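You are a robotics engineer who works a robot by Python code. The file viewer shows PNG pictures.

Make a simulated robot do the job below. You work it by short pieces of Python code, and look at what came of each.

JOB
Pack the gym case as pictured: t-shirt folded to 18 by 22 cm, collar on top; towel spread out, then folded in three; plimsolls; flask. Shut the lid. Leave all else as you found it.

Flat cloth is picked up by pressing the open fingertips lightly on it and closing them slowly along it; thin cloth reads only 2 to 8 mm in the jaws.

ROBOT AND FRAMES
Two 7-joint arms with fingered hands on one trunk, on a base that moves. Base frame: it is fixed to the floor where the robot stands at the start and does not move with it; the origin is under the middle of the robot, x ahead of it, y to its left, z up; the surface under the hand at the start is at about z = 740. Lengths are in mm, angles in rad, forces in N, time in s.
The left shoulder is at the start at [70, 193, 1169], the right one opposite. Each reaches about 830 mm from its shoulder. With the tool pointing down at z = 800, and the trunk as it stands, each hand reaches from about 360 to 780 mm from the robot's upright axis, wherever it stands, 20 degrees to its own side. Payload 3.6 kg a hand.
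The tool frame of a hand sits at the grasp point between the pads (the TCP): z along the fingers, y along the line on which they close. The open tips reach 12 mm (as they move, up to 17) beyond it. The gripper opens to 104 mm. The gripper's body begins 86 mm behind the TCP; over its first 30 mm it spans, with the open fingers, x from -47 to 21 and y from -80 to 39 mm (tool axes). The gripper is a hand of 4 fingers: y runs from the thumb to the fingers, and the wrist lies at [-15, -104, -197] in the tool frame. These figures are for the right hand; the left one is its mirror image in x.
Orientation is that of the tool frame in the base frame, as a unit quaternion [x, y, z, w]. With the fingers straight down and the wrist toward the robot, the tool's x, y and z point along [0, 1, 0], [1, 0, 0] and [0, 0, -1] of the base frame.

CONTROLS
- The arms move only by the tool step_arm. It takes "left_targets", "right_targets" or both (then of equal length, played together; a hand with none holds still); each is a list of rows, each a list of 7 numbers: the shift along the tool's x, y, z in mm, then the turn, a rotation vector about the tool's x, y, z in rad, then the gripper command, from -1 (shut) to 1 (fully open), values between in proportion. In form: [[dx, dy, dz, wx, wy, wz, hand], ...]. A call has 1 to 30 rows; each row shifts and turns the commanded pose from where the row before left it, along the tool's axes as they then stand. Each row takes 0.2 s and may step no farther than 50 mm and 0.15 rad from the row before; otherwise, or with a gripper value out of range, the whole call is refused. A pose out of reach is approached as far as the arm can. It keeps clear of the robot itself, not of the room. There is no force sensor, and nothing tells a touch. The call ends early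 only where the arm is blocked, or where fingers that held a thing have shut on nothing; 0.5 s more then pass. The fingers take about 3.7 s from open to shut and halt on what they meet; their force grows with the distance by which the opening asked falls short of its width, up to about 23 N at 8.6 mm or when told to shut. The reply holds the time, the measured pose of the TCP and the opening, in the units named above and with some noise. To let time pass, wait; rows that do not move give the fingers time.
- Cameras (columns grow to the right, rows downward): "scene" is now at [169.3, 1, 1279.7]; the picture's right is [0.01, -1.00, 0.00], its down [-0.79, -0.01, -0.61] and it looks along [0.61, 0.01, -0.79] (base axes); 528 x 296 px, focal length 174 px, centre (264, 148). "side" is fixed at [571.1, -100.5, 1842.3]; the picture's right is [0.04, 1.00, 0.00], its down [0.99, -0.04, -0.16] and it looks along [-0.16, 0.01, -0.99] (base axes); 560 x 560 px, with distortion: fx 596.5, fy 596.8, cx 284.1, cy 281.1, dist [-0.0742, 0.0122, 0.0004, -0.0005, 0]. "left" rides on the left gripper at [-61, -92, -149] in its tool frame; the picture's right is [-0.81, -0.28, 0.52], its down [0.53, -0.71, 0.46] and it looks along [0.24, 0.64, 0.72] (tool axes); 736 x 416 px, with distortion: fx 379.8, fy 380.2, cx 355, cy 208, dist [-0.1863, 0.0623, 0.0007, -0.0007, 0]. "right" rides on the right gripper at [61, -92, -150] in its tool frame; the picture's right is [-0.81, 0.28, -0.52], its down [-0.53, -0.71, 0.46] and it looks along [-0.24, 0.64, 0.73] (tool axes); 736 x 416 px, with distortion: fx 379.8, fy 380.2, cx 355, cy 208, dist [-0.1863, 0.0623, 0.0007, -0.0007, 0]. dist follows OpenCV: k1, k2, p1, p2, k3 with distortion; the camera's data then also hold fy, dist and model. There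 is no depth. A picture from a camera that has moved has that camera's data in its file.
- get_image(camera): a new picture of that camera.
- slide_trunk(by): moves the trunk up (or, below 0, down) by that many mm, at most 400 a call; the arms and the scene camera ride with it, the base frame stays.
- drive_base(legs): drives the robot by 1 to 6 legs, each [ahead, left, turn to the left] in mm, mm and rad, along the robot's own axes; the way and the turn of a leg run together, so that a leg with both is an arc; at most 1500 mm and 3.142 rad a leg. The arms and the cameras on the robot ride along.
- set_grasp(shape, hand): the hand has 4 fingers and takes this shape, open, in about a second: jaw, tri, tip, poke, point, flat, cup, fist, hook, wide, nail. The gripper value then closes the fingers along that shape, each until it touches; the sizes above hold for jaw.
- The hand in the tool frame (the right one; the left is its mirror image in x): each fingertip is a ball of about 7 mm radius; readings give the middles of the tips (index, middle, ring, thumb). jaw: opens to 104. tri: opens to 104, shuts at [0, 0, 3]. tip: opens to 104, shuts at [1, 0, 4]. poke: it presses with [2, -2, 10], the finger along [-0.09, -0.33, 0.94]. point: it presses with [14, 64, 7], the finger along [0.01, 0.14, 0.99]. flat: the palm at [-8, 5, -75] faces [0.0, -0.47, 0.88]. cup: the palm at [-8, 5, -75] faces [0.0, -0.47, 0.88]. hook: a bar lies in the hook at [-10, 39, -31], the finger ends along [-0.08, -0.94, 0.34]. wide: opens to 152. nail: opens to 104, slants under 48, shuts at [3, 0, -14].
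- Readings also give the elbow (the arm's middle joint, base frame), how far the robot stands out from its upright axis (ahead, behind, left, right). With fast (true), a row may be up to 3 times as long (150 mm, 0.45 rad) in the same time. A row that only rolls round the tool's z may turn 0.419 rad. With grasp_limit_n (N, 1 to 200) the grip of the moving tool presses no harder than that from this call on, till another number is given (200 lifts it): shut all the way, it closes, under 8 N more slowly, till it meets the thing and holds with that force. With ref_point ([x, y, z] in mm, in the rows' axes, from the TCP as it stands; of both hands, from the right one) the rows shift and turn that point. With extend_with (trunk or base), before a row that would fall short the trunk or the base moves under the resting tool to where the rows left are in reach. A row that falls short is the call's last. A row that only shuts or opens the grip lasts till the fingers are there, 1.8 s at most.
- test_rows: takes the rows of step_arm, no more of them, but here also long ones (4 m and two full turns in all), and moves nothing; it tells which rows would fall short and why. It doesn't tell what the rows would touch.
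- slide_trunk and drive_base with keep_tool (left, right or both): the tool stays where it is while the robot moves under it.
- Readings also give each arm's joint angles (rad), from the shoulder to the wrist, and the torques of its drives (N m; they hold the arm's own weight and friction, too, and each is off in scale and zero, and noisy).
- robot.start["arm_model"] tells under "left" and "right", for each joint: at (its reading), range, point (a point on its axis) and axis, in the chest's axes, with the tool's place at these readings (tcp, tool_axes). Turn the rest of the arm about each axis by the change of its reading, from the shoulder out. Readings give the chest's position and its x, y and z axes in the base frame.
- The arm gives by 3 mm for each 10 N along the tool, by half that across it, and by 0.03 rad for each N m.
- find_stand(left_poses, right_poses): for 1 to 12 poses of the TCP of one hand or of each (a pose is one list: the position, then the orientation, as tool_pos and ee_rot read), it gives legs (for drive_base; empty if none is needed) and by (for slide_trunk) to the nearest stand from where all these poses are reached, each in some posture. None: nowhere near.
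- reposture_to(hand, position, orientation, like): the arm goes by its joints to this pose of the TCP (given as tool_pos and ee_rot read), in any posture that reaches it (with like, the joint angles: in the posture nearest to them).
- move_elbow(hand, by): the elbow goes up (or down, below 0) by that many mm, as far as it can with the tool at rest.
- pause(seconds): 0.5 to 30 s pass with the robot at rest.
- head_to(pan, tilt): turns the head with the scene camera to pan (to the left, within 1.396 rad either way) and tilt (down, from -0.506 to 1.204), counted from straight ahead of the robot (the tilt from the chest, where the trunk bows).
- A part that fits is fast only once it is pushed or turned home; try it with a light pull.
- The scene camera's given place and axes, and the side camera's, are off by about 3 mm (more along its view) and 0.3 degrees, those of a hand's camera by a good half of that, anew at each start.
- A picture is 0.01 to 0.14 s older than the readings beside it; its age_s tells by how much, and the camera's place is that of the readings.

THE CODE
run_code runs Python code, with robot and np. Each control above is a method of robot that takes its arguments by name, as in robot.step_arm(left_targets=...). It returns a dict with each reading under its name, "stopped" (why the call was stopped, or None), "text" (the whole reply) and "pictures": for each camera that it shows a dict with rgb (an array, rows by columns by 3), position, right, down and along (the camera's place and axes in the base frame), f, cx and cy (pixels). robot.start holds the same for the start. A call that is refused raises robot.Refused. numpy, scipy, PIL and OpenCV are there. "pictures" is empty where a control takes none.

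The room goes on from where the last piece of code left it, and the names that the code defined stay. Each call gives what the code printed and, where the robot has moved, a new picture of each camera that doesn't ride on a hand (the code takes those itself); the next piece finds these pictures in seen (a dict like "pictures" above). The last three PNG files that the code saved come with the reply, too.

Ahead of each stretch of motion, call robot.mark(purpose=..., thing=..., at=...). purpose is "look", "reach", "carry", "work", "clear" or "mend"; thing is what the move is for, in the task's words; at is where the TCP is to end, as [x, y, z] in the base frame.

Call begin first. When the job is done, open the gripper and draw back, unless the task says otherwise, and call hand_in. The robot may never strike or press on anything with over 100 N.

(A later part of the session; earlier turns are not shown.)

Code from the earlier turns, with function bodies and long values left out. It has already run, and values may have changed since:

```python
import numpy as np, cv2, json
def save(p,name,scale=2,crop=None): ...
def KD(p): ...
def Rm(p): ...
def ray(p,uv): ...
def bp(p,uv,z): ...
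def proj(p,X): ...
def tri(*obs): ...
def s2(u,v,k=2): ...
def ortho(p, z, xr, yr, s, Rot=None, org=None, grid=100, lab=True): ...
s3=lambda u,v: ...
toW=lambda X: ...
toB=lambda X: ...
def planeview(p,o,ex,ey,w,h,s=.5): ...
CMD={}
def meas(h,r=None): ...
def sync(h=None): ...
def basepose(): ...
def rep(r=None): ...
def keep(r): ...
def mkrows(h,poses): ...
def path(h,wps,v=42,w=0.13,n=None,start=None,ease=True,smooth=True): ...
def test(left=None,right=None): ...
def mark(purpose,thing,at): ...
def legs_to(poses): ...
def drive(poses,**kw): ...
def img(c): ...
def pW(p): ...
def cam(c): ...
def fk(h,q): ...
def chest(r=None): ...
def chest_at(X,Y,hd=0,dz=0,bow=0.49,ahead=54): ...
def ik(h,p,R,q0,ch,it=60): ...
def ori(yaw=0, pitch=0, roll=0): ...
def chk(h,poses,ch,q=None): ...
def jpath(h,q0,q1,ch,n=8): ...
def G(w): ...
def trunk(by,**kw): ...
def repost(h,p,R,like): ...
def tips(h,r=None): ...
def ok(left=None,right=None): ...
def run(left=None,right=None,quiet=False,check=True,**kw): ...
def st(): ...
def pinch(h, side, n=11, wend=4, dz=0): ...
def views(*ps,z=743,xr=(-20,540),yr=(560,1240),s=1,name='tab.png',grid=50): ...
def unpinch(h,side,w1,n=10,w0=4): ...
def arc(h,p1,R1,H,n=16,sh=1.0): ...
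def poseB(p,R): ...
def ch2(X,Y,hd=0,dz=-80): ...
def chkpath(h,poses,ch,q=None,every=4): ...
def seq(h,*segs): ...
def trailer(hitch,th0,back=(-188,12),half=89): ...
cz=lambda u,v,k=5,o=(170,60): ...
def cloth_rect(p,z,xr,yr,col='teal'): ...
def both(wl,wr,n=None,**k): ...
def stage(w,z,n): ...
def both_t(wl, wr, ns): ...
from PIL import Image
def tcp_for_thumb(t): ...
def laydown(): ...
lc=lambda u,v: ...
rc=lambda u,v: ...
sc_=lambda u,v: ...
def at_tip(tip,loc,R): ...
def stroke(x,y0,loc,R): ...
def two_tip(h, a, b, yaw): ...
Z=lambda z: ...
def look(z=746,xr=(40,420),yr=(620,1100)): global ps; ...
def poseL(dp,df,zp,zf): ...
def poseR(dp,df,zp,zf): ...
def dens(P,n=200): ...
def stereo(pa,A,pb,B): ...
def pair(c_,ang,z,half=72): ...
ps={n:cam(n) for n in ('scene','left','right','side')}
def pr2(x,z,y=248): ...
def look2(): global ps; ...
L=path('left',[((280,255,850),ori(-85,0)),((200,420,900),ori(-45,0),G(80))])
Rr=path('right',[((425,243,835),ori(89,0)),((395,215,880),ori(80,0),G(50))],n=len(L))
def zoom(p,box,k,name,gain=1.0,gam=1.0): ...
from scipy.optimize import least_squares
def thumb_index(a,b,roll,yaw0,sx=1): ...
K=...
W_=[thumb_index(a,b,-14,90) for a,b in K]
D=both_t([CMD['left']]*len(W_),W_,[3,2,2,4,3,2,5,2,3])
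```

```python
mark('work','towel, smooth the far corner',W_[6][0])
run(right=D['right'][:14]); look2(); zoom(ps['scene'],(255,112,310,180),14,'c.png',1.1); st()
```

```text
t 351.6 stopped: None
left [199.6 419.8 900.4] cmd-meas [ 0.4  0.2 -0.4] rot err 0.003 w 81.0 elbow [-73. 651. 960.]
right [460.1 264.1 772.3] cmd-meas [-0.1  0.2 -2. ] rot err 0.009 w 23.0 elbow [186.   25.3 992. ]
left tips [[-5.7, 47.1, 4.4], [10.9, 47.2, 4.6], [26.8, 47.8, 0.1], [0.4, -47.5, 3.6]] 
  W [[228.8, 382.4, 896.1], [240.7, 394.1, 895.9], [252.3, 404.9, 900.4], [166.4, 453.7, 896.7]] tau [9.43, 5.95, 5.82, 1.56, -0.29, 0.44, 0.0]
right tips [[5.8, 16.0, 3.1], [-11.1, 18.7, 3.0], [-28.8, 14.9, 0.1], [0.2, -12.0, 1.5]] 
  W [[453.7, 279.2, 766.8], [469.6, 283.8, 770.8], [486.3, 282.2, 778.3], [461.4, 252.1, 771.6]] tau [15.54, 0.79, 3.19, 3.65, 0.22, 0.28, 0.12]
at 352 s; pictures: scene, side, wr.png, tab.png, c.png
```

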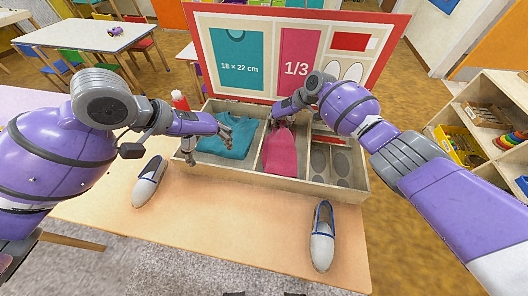

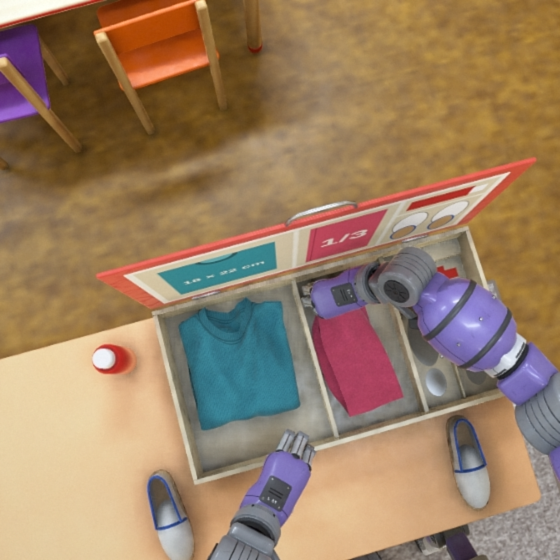

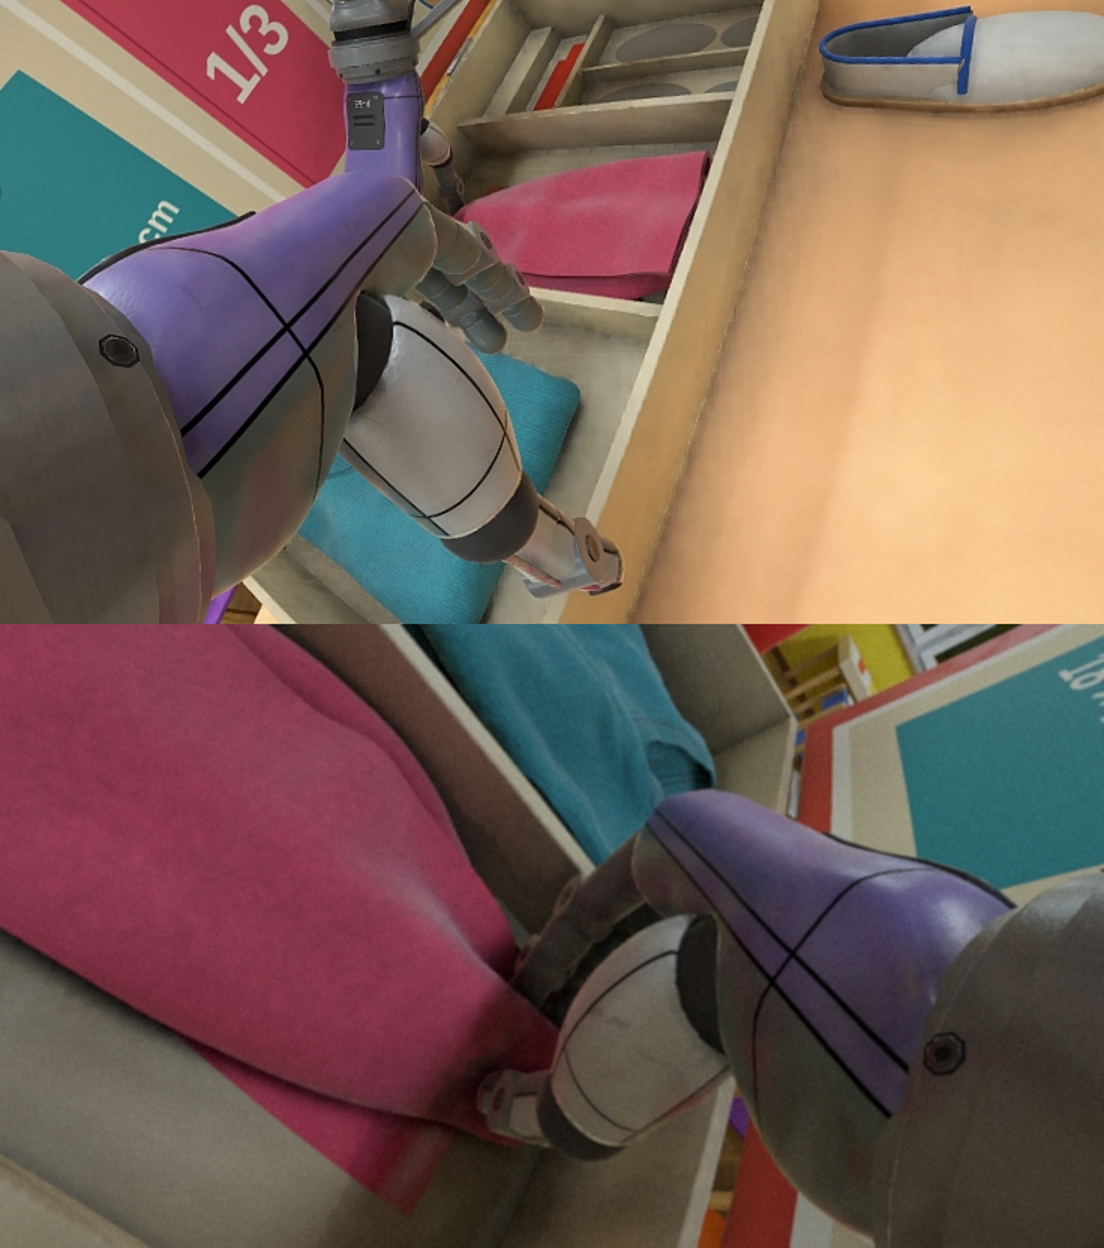

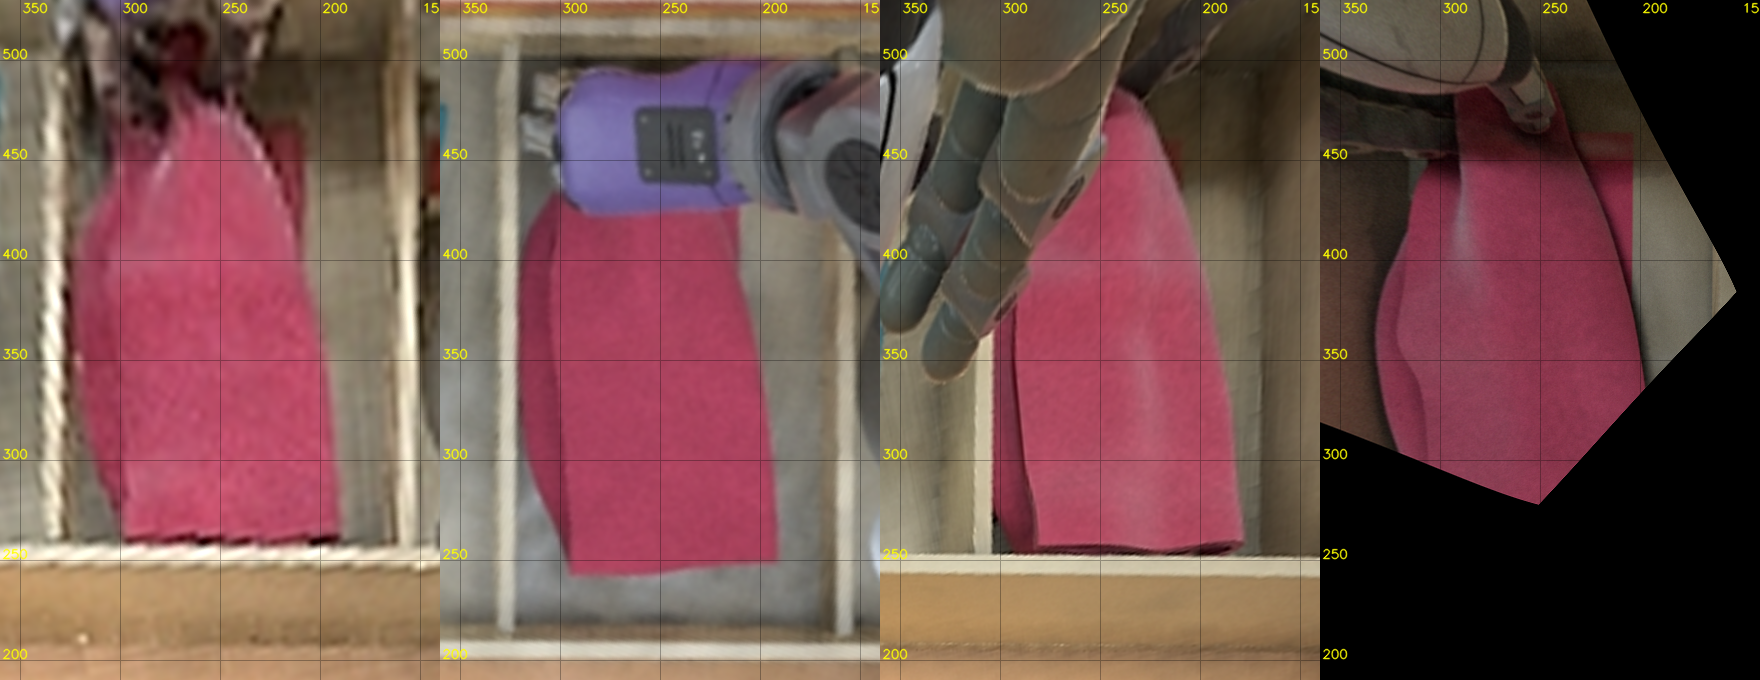

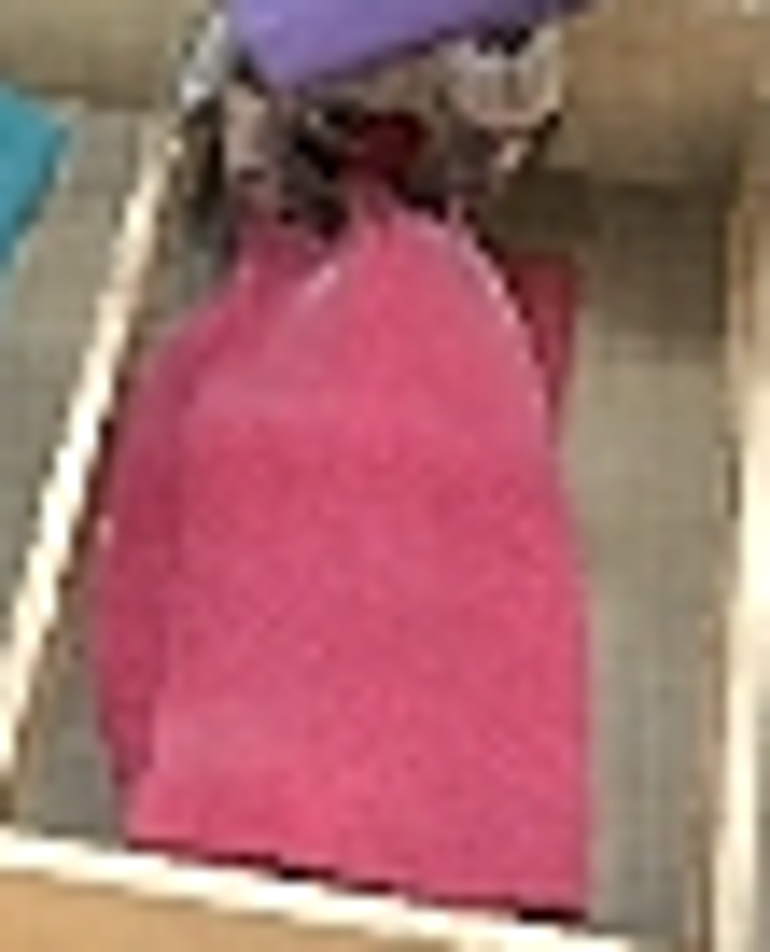

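```python
K=[((463,243,764.5),(453,284,763)),((463,206,763.5),(453,284,763)),((461,205,790),(451,284,790)),((410,170,870),(402,240,870))]
W_=[thumb_index(a,b,-14,90) for a,b in K]
D=both_t([CMD['left']]*len(W_),W_,[2,8,2,4])
run(right=D['right']); look2(); zoom(ps['scene'],(255,112,310,180),14,'c.png',1.1)
```

```text
t 355.9 stopped: None
left [199.9 419.9 900.2] cmd-meas [ 0.1  0.1 -0.2] rot err 0.003 w 81.0 elbow [-73. 651. 960.]
right [407.5 205.  874.6] cmd-meas [ 0.5  0.1 -0.5] rot err 0.007 w 55.4 elbow [161.6 -85.1 994. ]
at 356 s; pictures: scene, side, wr.png, tab.png, c.png
```

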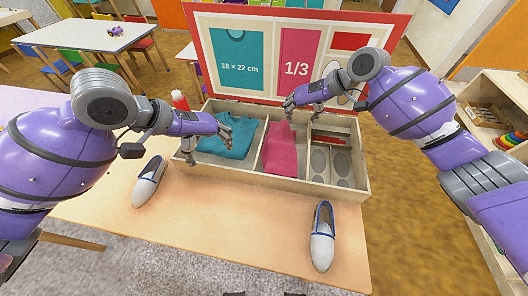

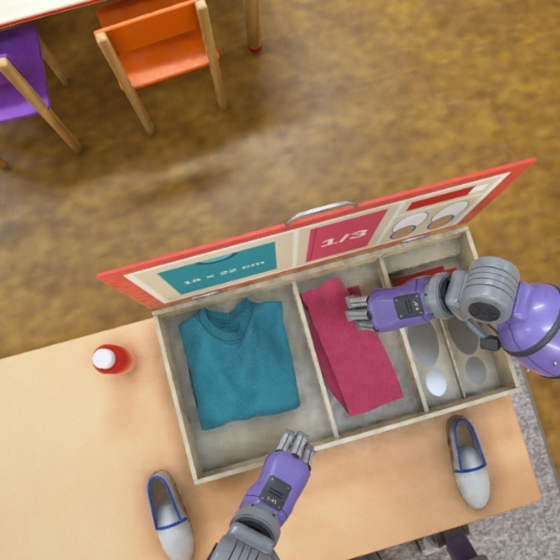

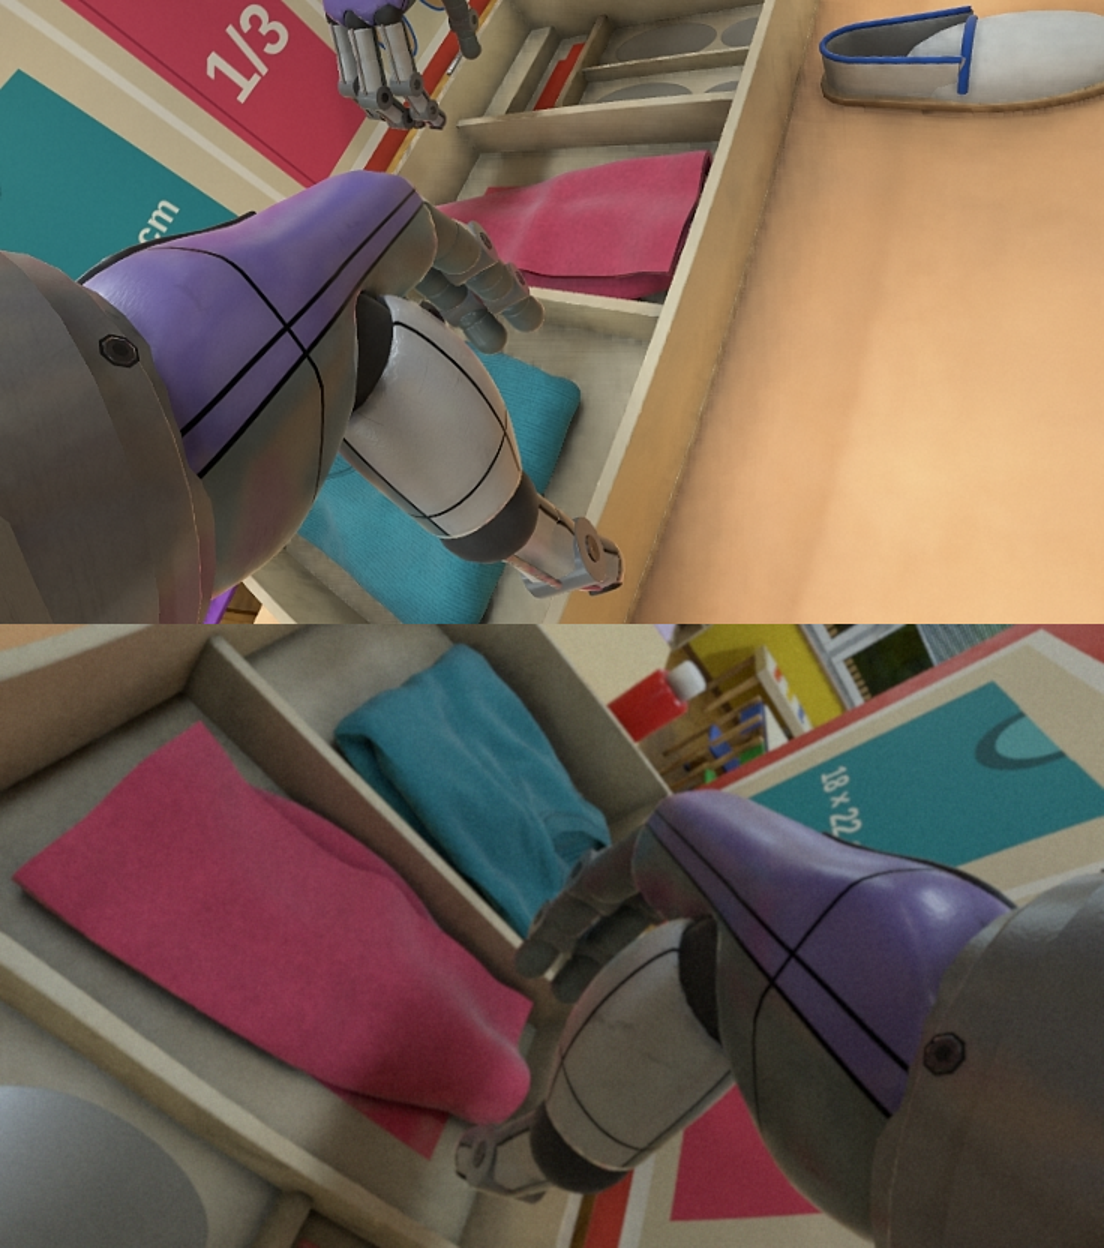

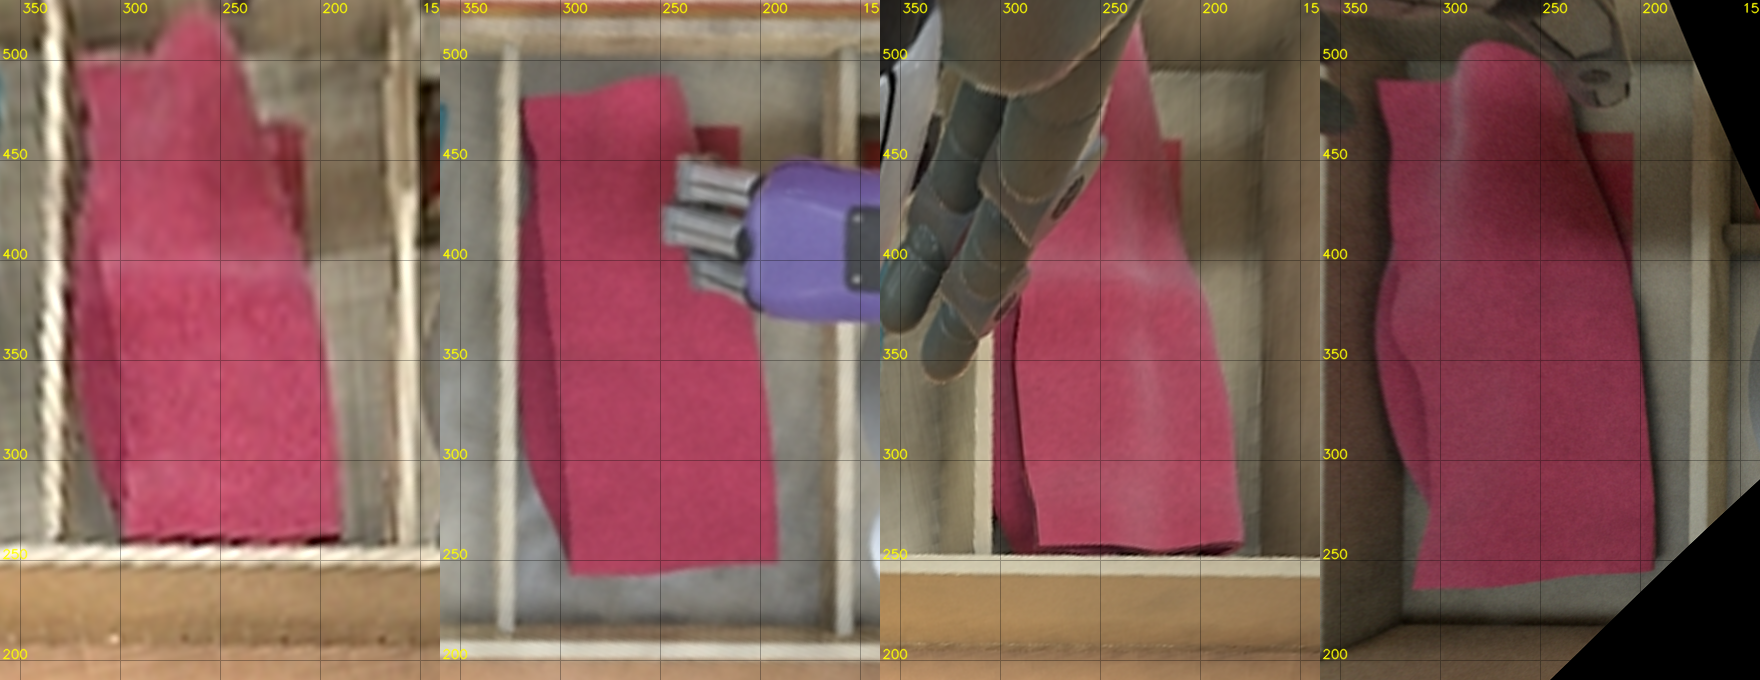

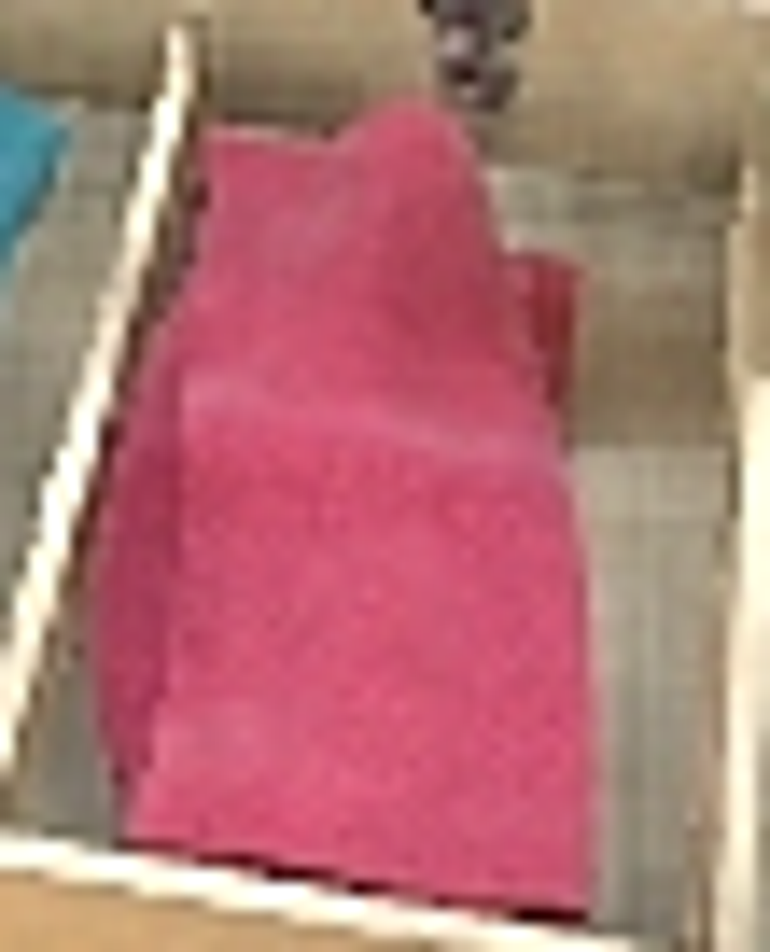

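```python
zoom(ps['right'],(190,200,390,390),6,'a.png',1.9)
zoom(ps['side'],(285,260,385,360),11,'b.png',1.2)
zoom(ps['left'],(280,105,400,185),9,'c.png',1.2)
print(ps['right']['position'])
for n_,uv in (('right',s2(530,1075-624,1.5)),('right',s2(500,1122-624,1.5)),('right',s2(450,1112-624,1.5))): print([bp(ps[n_],uv,z).round() for z in (750,765,785)])
```

```text
[ 315.   105.5 1001.2]
[array([509., 287., 750.]), array([497., 276., 765.]), array([482., 261., 785.])]
[array([499., 247., 750.]), array([488., 239., 765.]), array([473., 228., 785.])]
[array([465., 234., 750.]), array([456., 226., 765.]), array([444., 216., 785.])]
at 356 s; pictures: a.png, b.png, c.png
```

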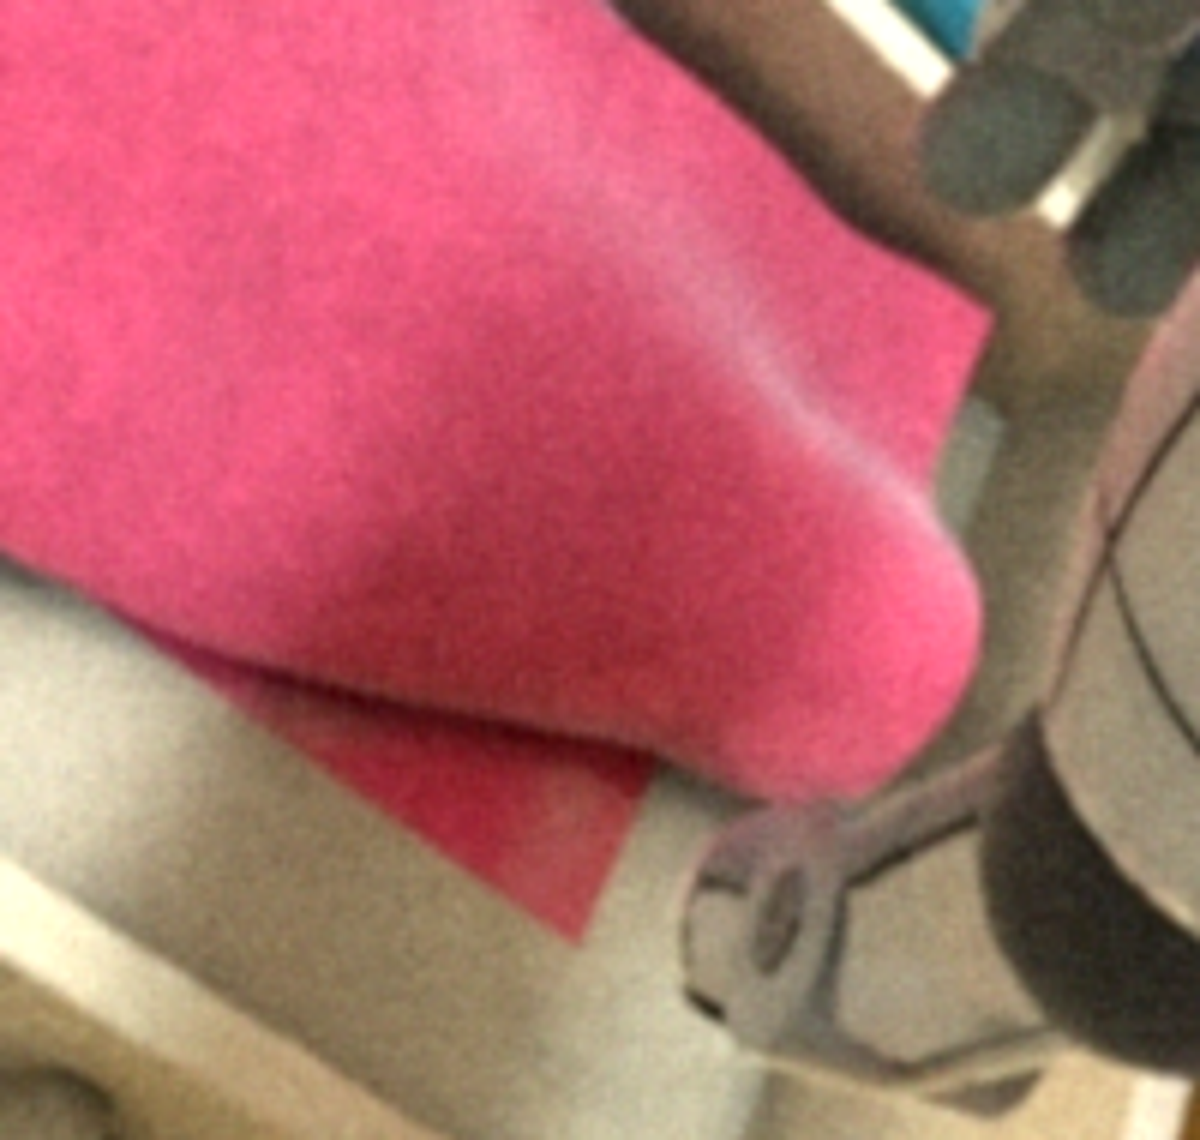

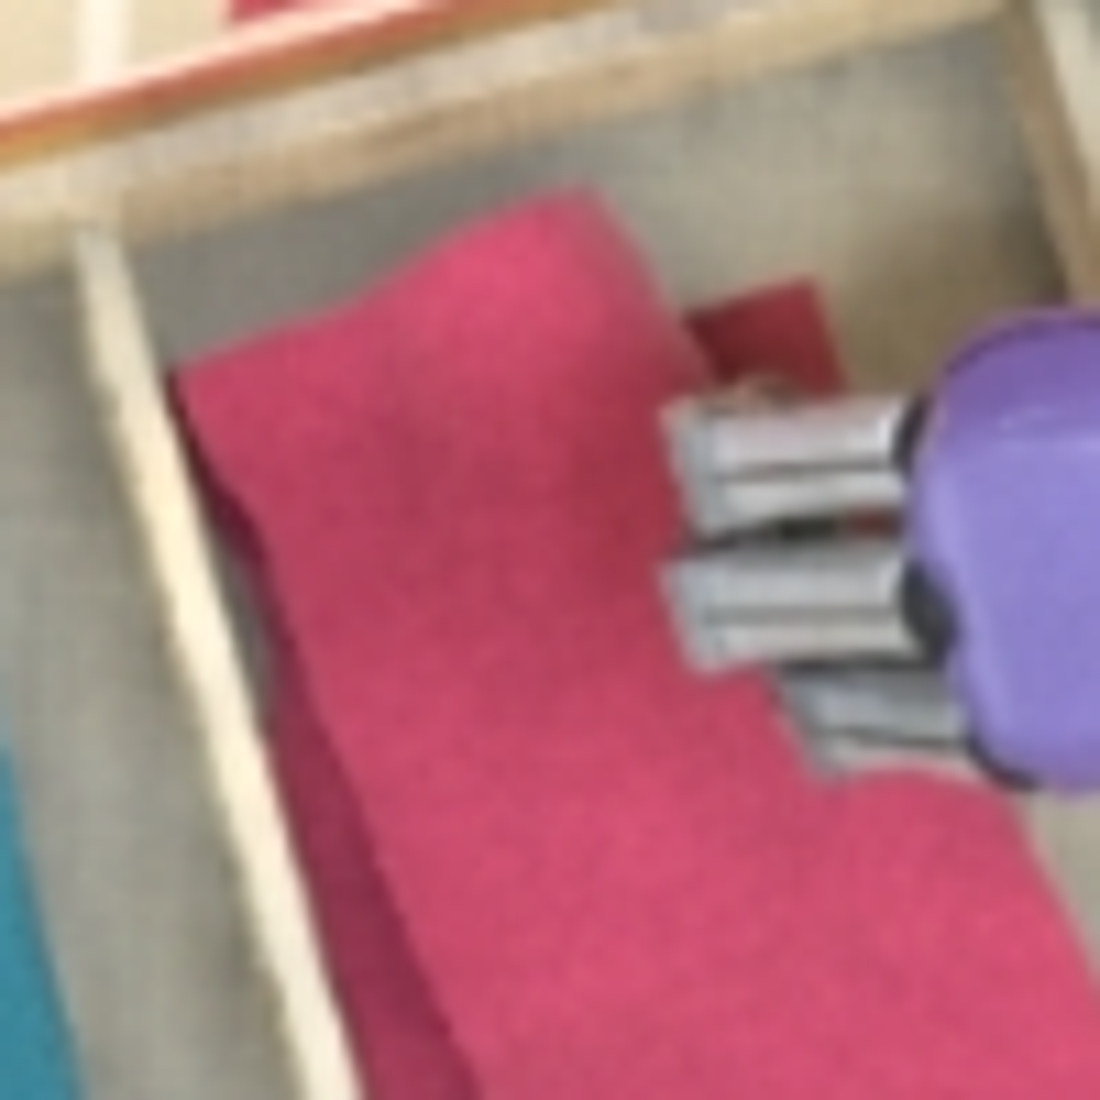

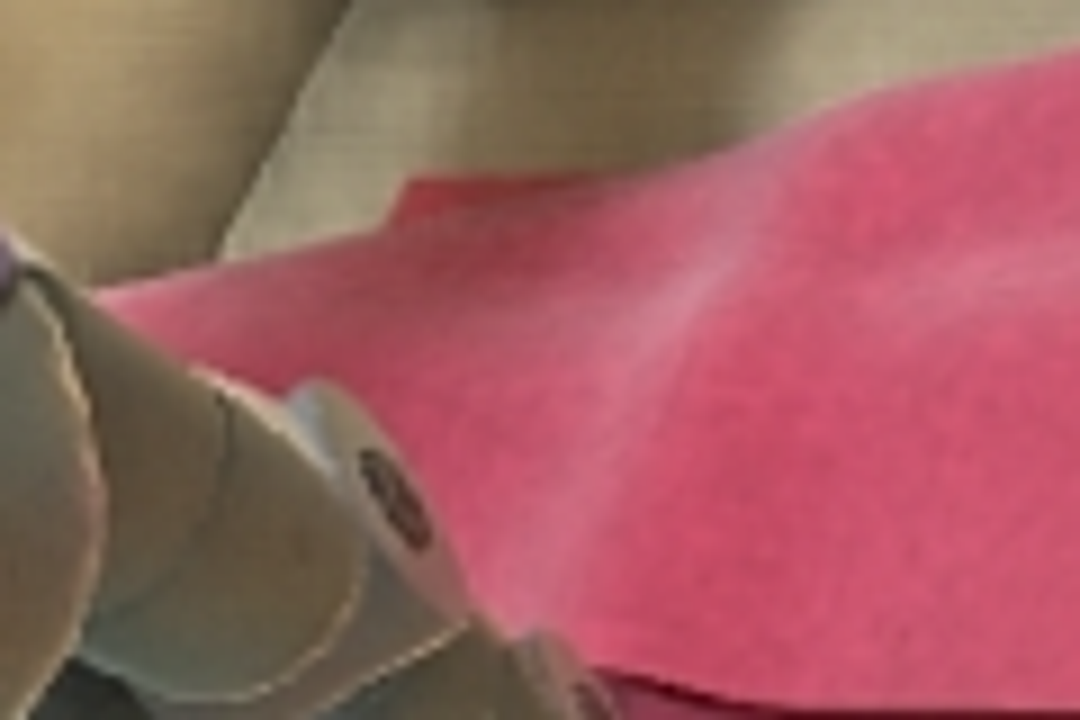

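```python
def th_pose(t,pitch=25,roll=-14,w=75,yaw=90):
    R=ori(yaw,pitch,roll); return (at_tip(t,(0,-w/2-7.5,2.7),R),R,G(w))
mark('mend','towel, tucked far corner',(440,280,790))
K=[((420,203,800),20),((426,206,766),22),((427,207,757.5),23),((427,224,757.3),26),((428,238,763),30),((430,248,774),32)]
W_=[th_pose(t,pit) for t,pit in K]
for p_,R_,g_ in W_: print(p_.round(),'wrist',(p_+R_@[-15,-104,-197]).round(),'index',(p_+R_@[6,45,4]).round(),'ring',(p_+R_@[-28,45,0]).round(),'thumbbase',(p_+R_@[5,-60,-75]).round())
D=both_t([CMD['left']]*len(W_),W_,[4,2,2,3,3,2])
run(right=D['right']); look2(); zoom(ps['scene'],(255,112,310,180),14,'c.png',1.1); st()
```

```text
[419. 244. 818.] wrist [386.  80. 965.] index [414. 289. 828.] ring [447. 284. 840.] thumbbase [396. 164. 865.]
[425. 247. 785.] wrist [392.  77. 927.] index [420. 290. 797.] ring [453. 286. 808.] thumbbase [402. 164. 829.]
[426. 247. 777.] wrist [393.  76. 916.] index [421. 291. 790.] ring [454. 286. 801.] thumbbase [403. 164. 820.]
[426. 263. 779.] wrist [393.  84. 909.] index [421. 306. 794.] ring [454. 301. 805.] thumbbase [403. 178. 817.]
[427. 276. 788.] wrist [394.  88. 904.] index [422. 317. 806.] ring [455. 311. 816.] thumbbase [404. 188. 820.]
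[429. 285. 800.] wrist [396.  93. 910.] index [424. 326. 819.] ring [457. 319. 830.] thumbbase [406. 196. 829.]
t 359.6 stopped: None
left [199.8 419.9 900.3] cmd-meas [ 0.2  0.1 -0.3] rot err 0.003 w 81.0 elbow [-73. 651. 960.]
right [429.2 284.7 800.5] cmd-meas [ 0.1  0.1 -0.4] rot err 0.007 w 74.2 elbow [130.7 -21.1 925. ]
left tips [[-5.7, 47.1, 4.4], [10.9, 47.2, 4.6], [26.8, 47.8, 0.1], [0.4, -47.5, 3.6]] 
  W [[229.1, 382.5, 896.0], [240.9, 394.1, 895.8], [252.6, 404.9, 900.3], [166.6, 453.8, 896.6]] tau [9.7, 6.82, 6.11, 0.94, -0.21, 0.46, 0.03]
right tips [[6.0, 43.5, 3.1], [-10.9, 43.7, 3.9], [-27.9, 43.7, -0.7], [-0.2, -45.4, 3.1]] 
  W [[424.1, 324.0, 819.5], [440.6, 322.5, 822.5], [456.0, 318.0, 829.8], [430.3, 247.6, 774.2]] tau [15.75, 1.87, 3.16, 5.36, 0.81, 0.41, 0.09]
at 360 s; pictures: scene, side, wr.png, tab.png, c.png
```

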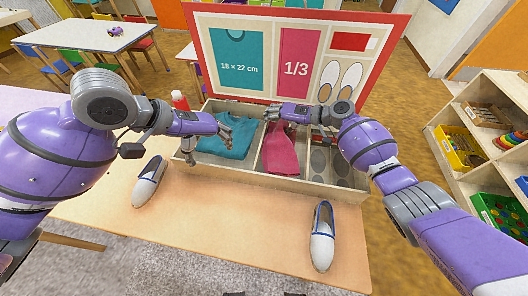

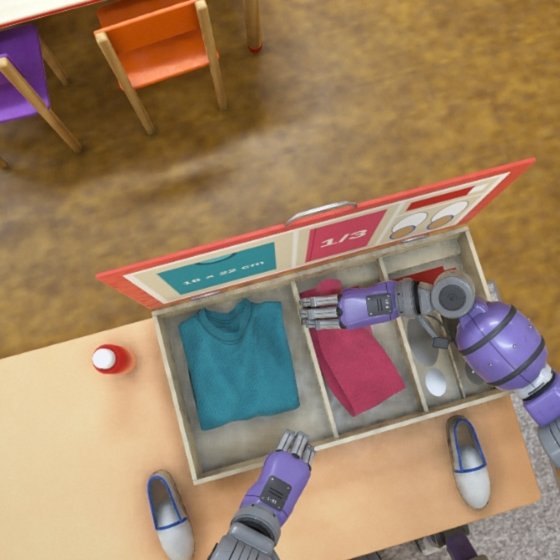

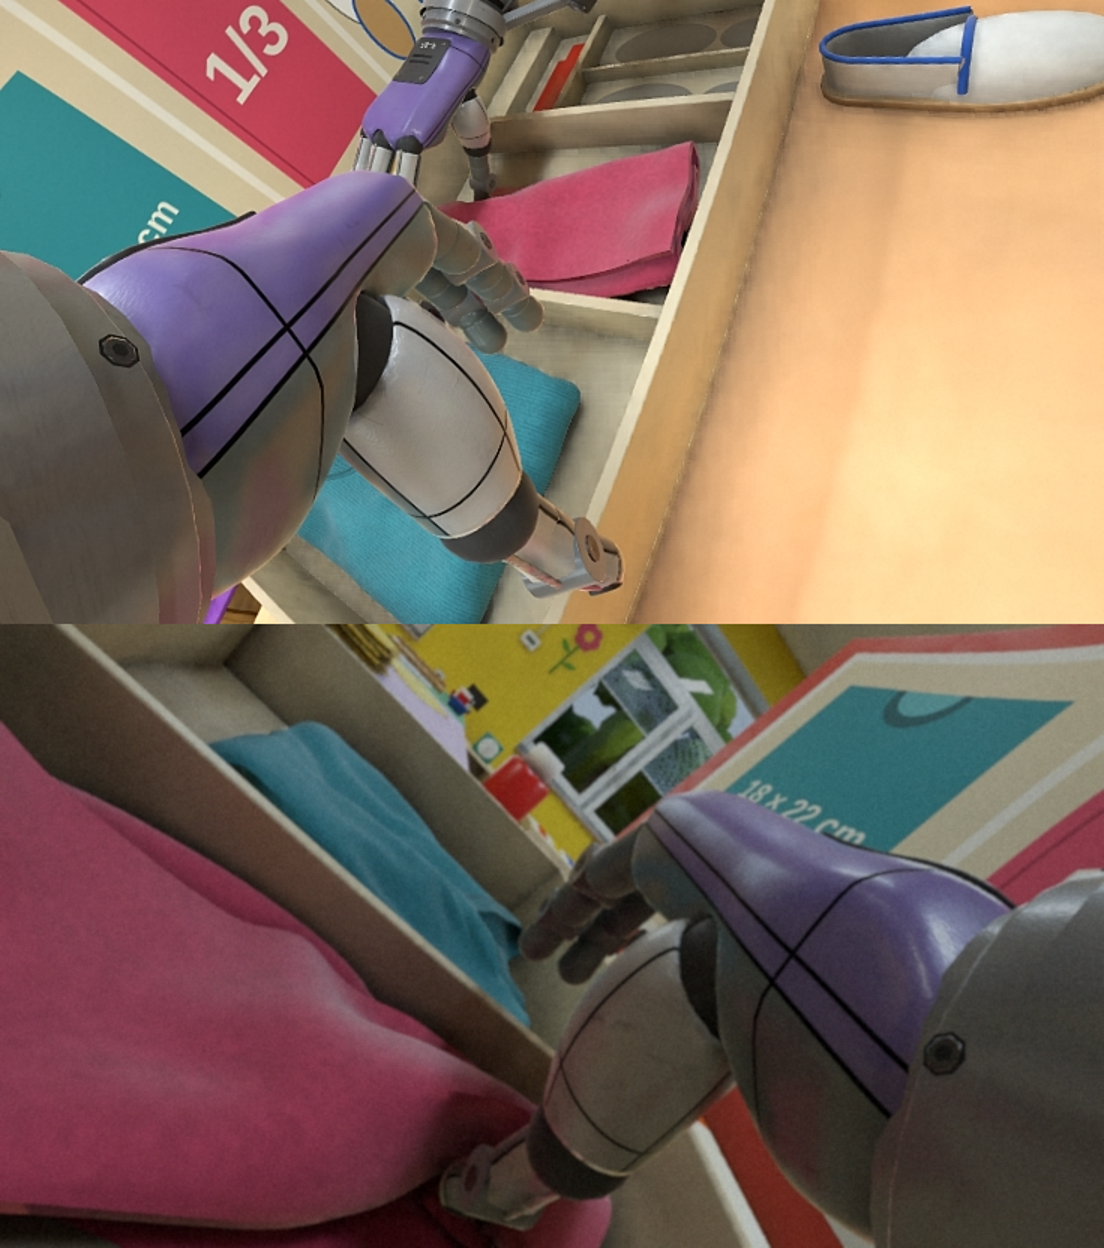

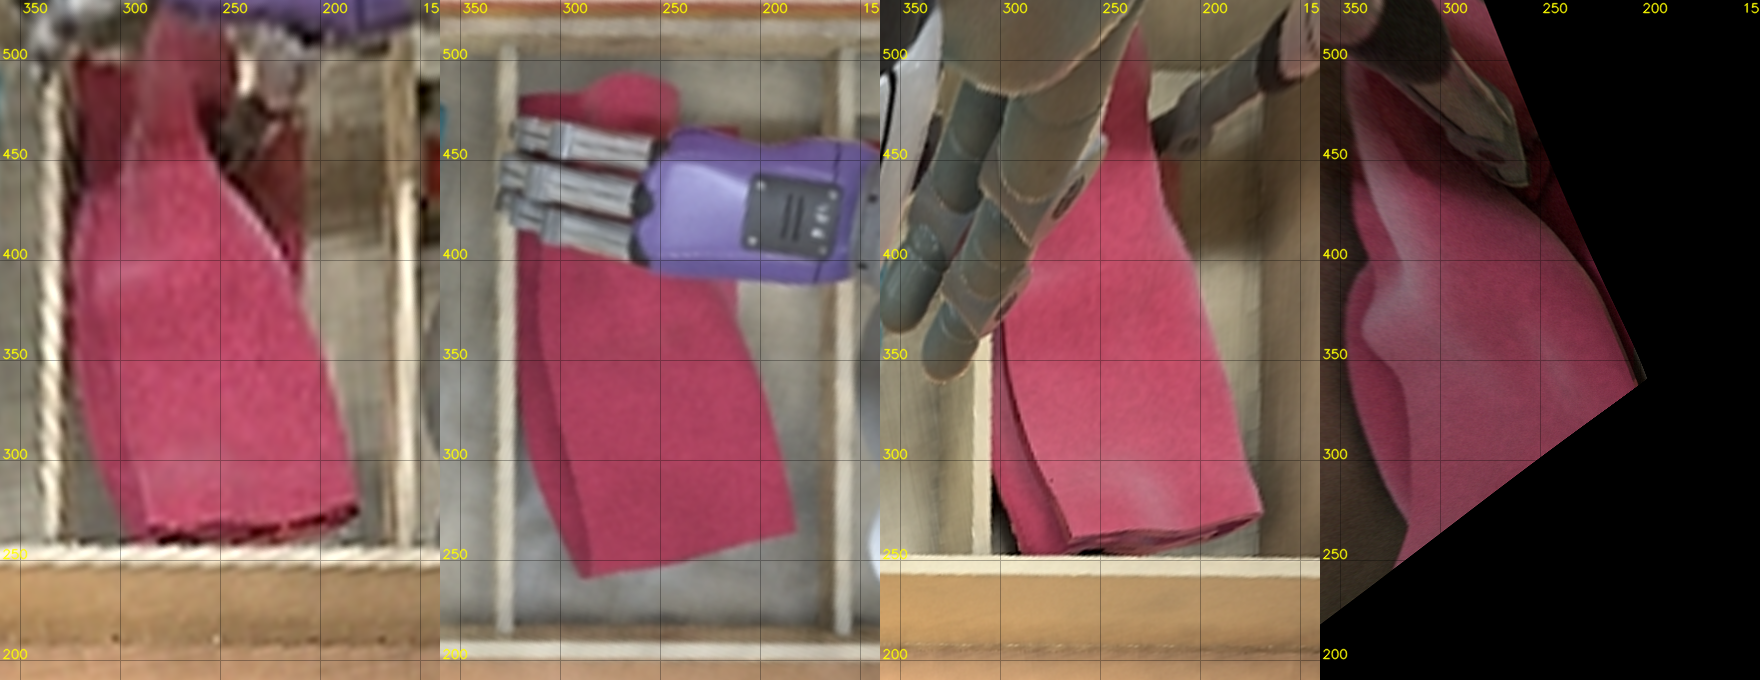

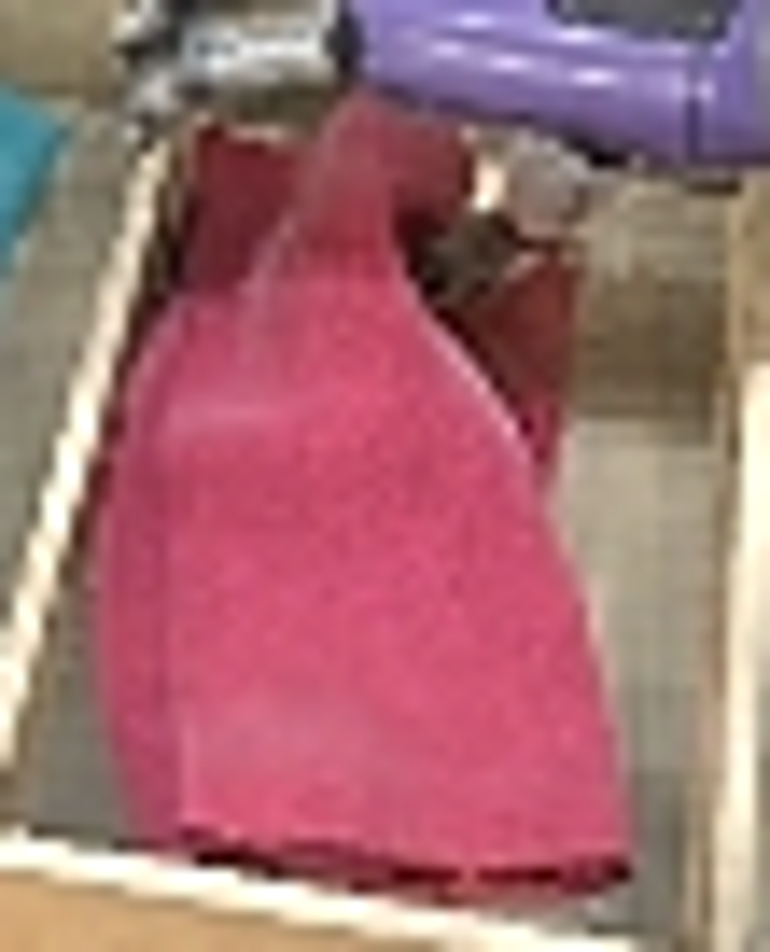

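```python
zoom(ps['right'],(100,230,460,416),5,'a.png',2.4,0.8)
zoom(ps['left'],(280,85,480,205),8,'c.png',1.2)
print(ps['right']['position'])
```

```text
[333.4 138.  862.3]
at 360 s; pictures: a.png, c.png
```

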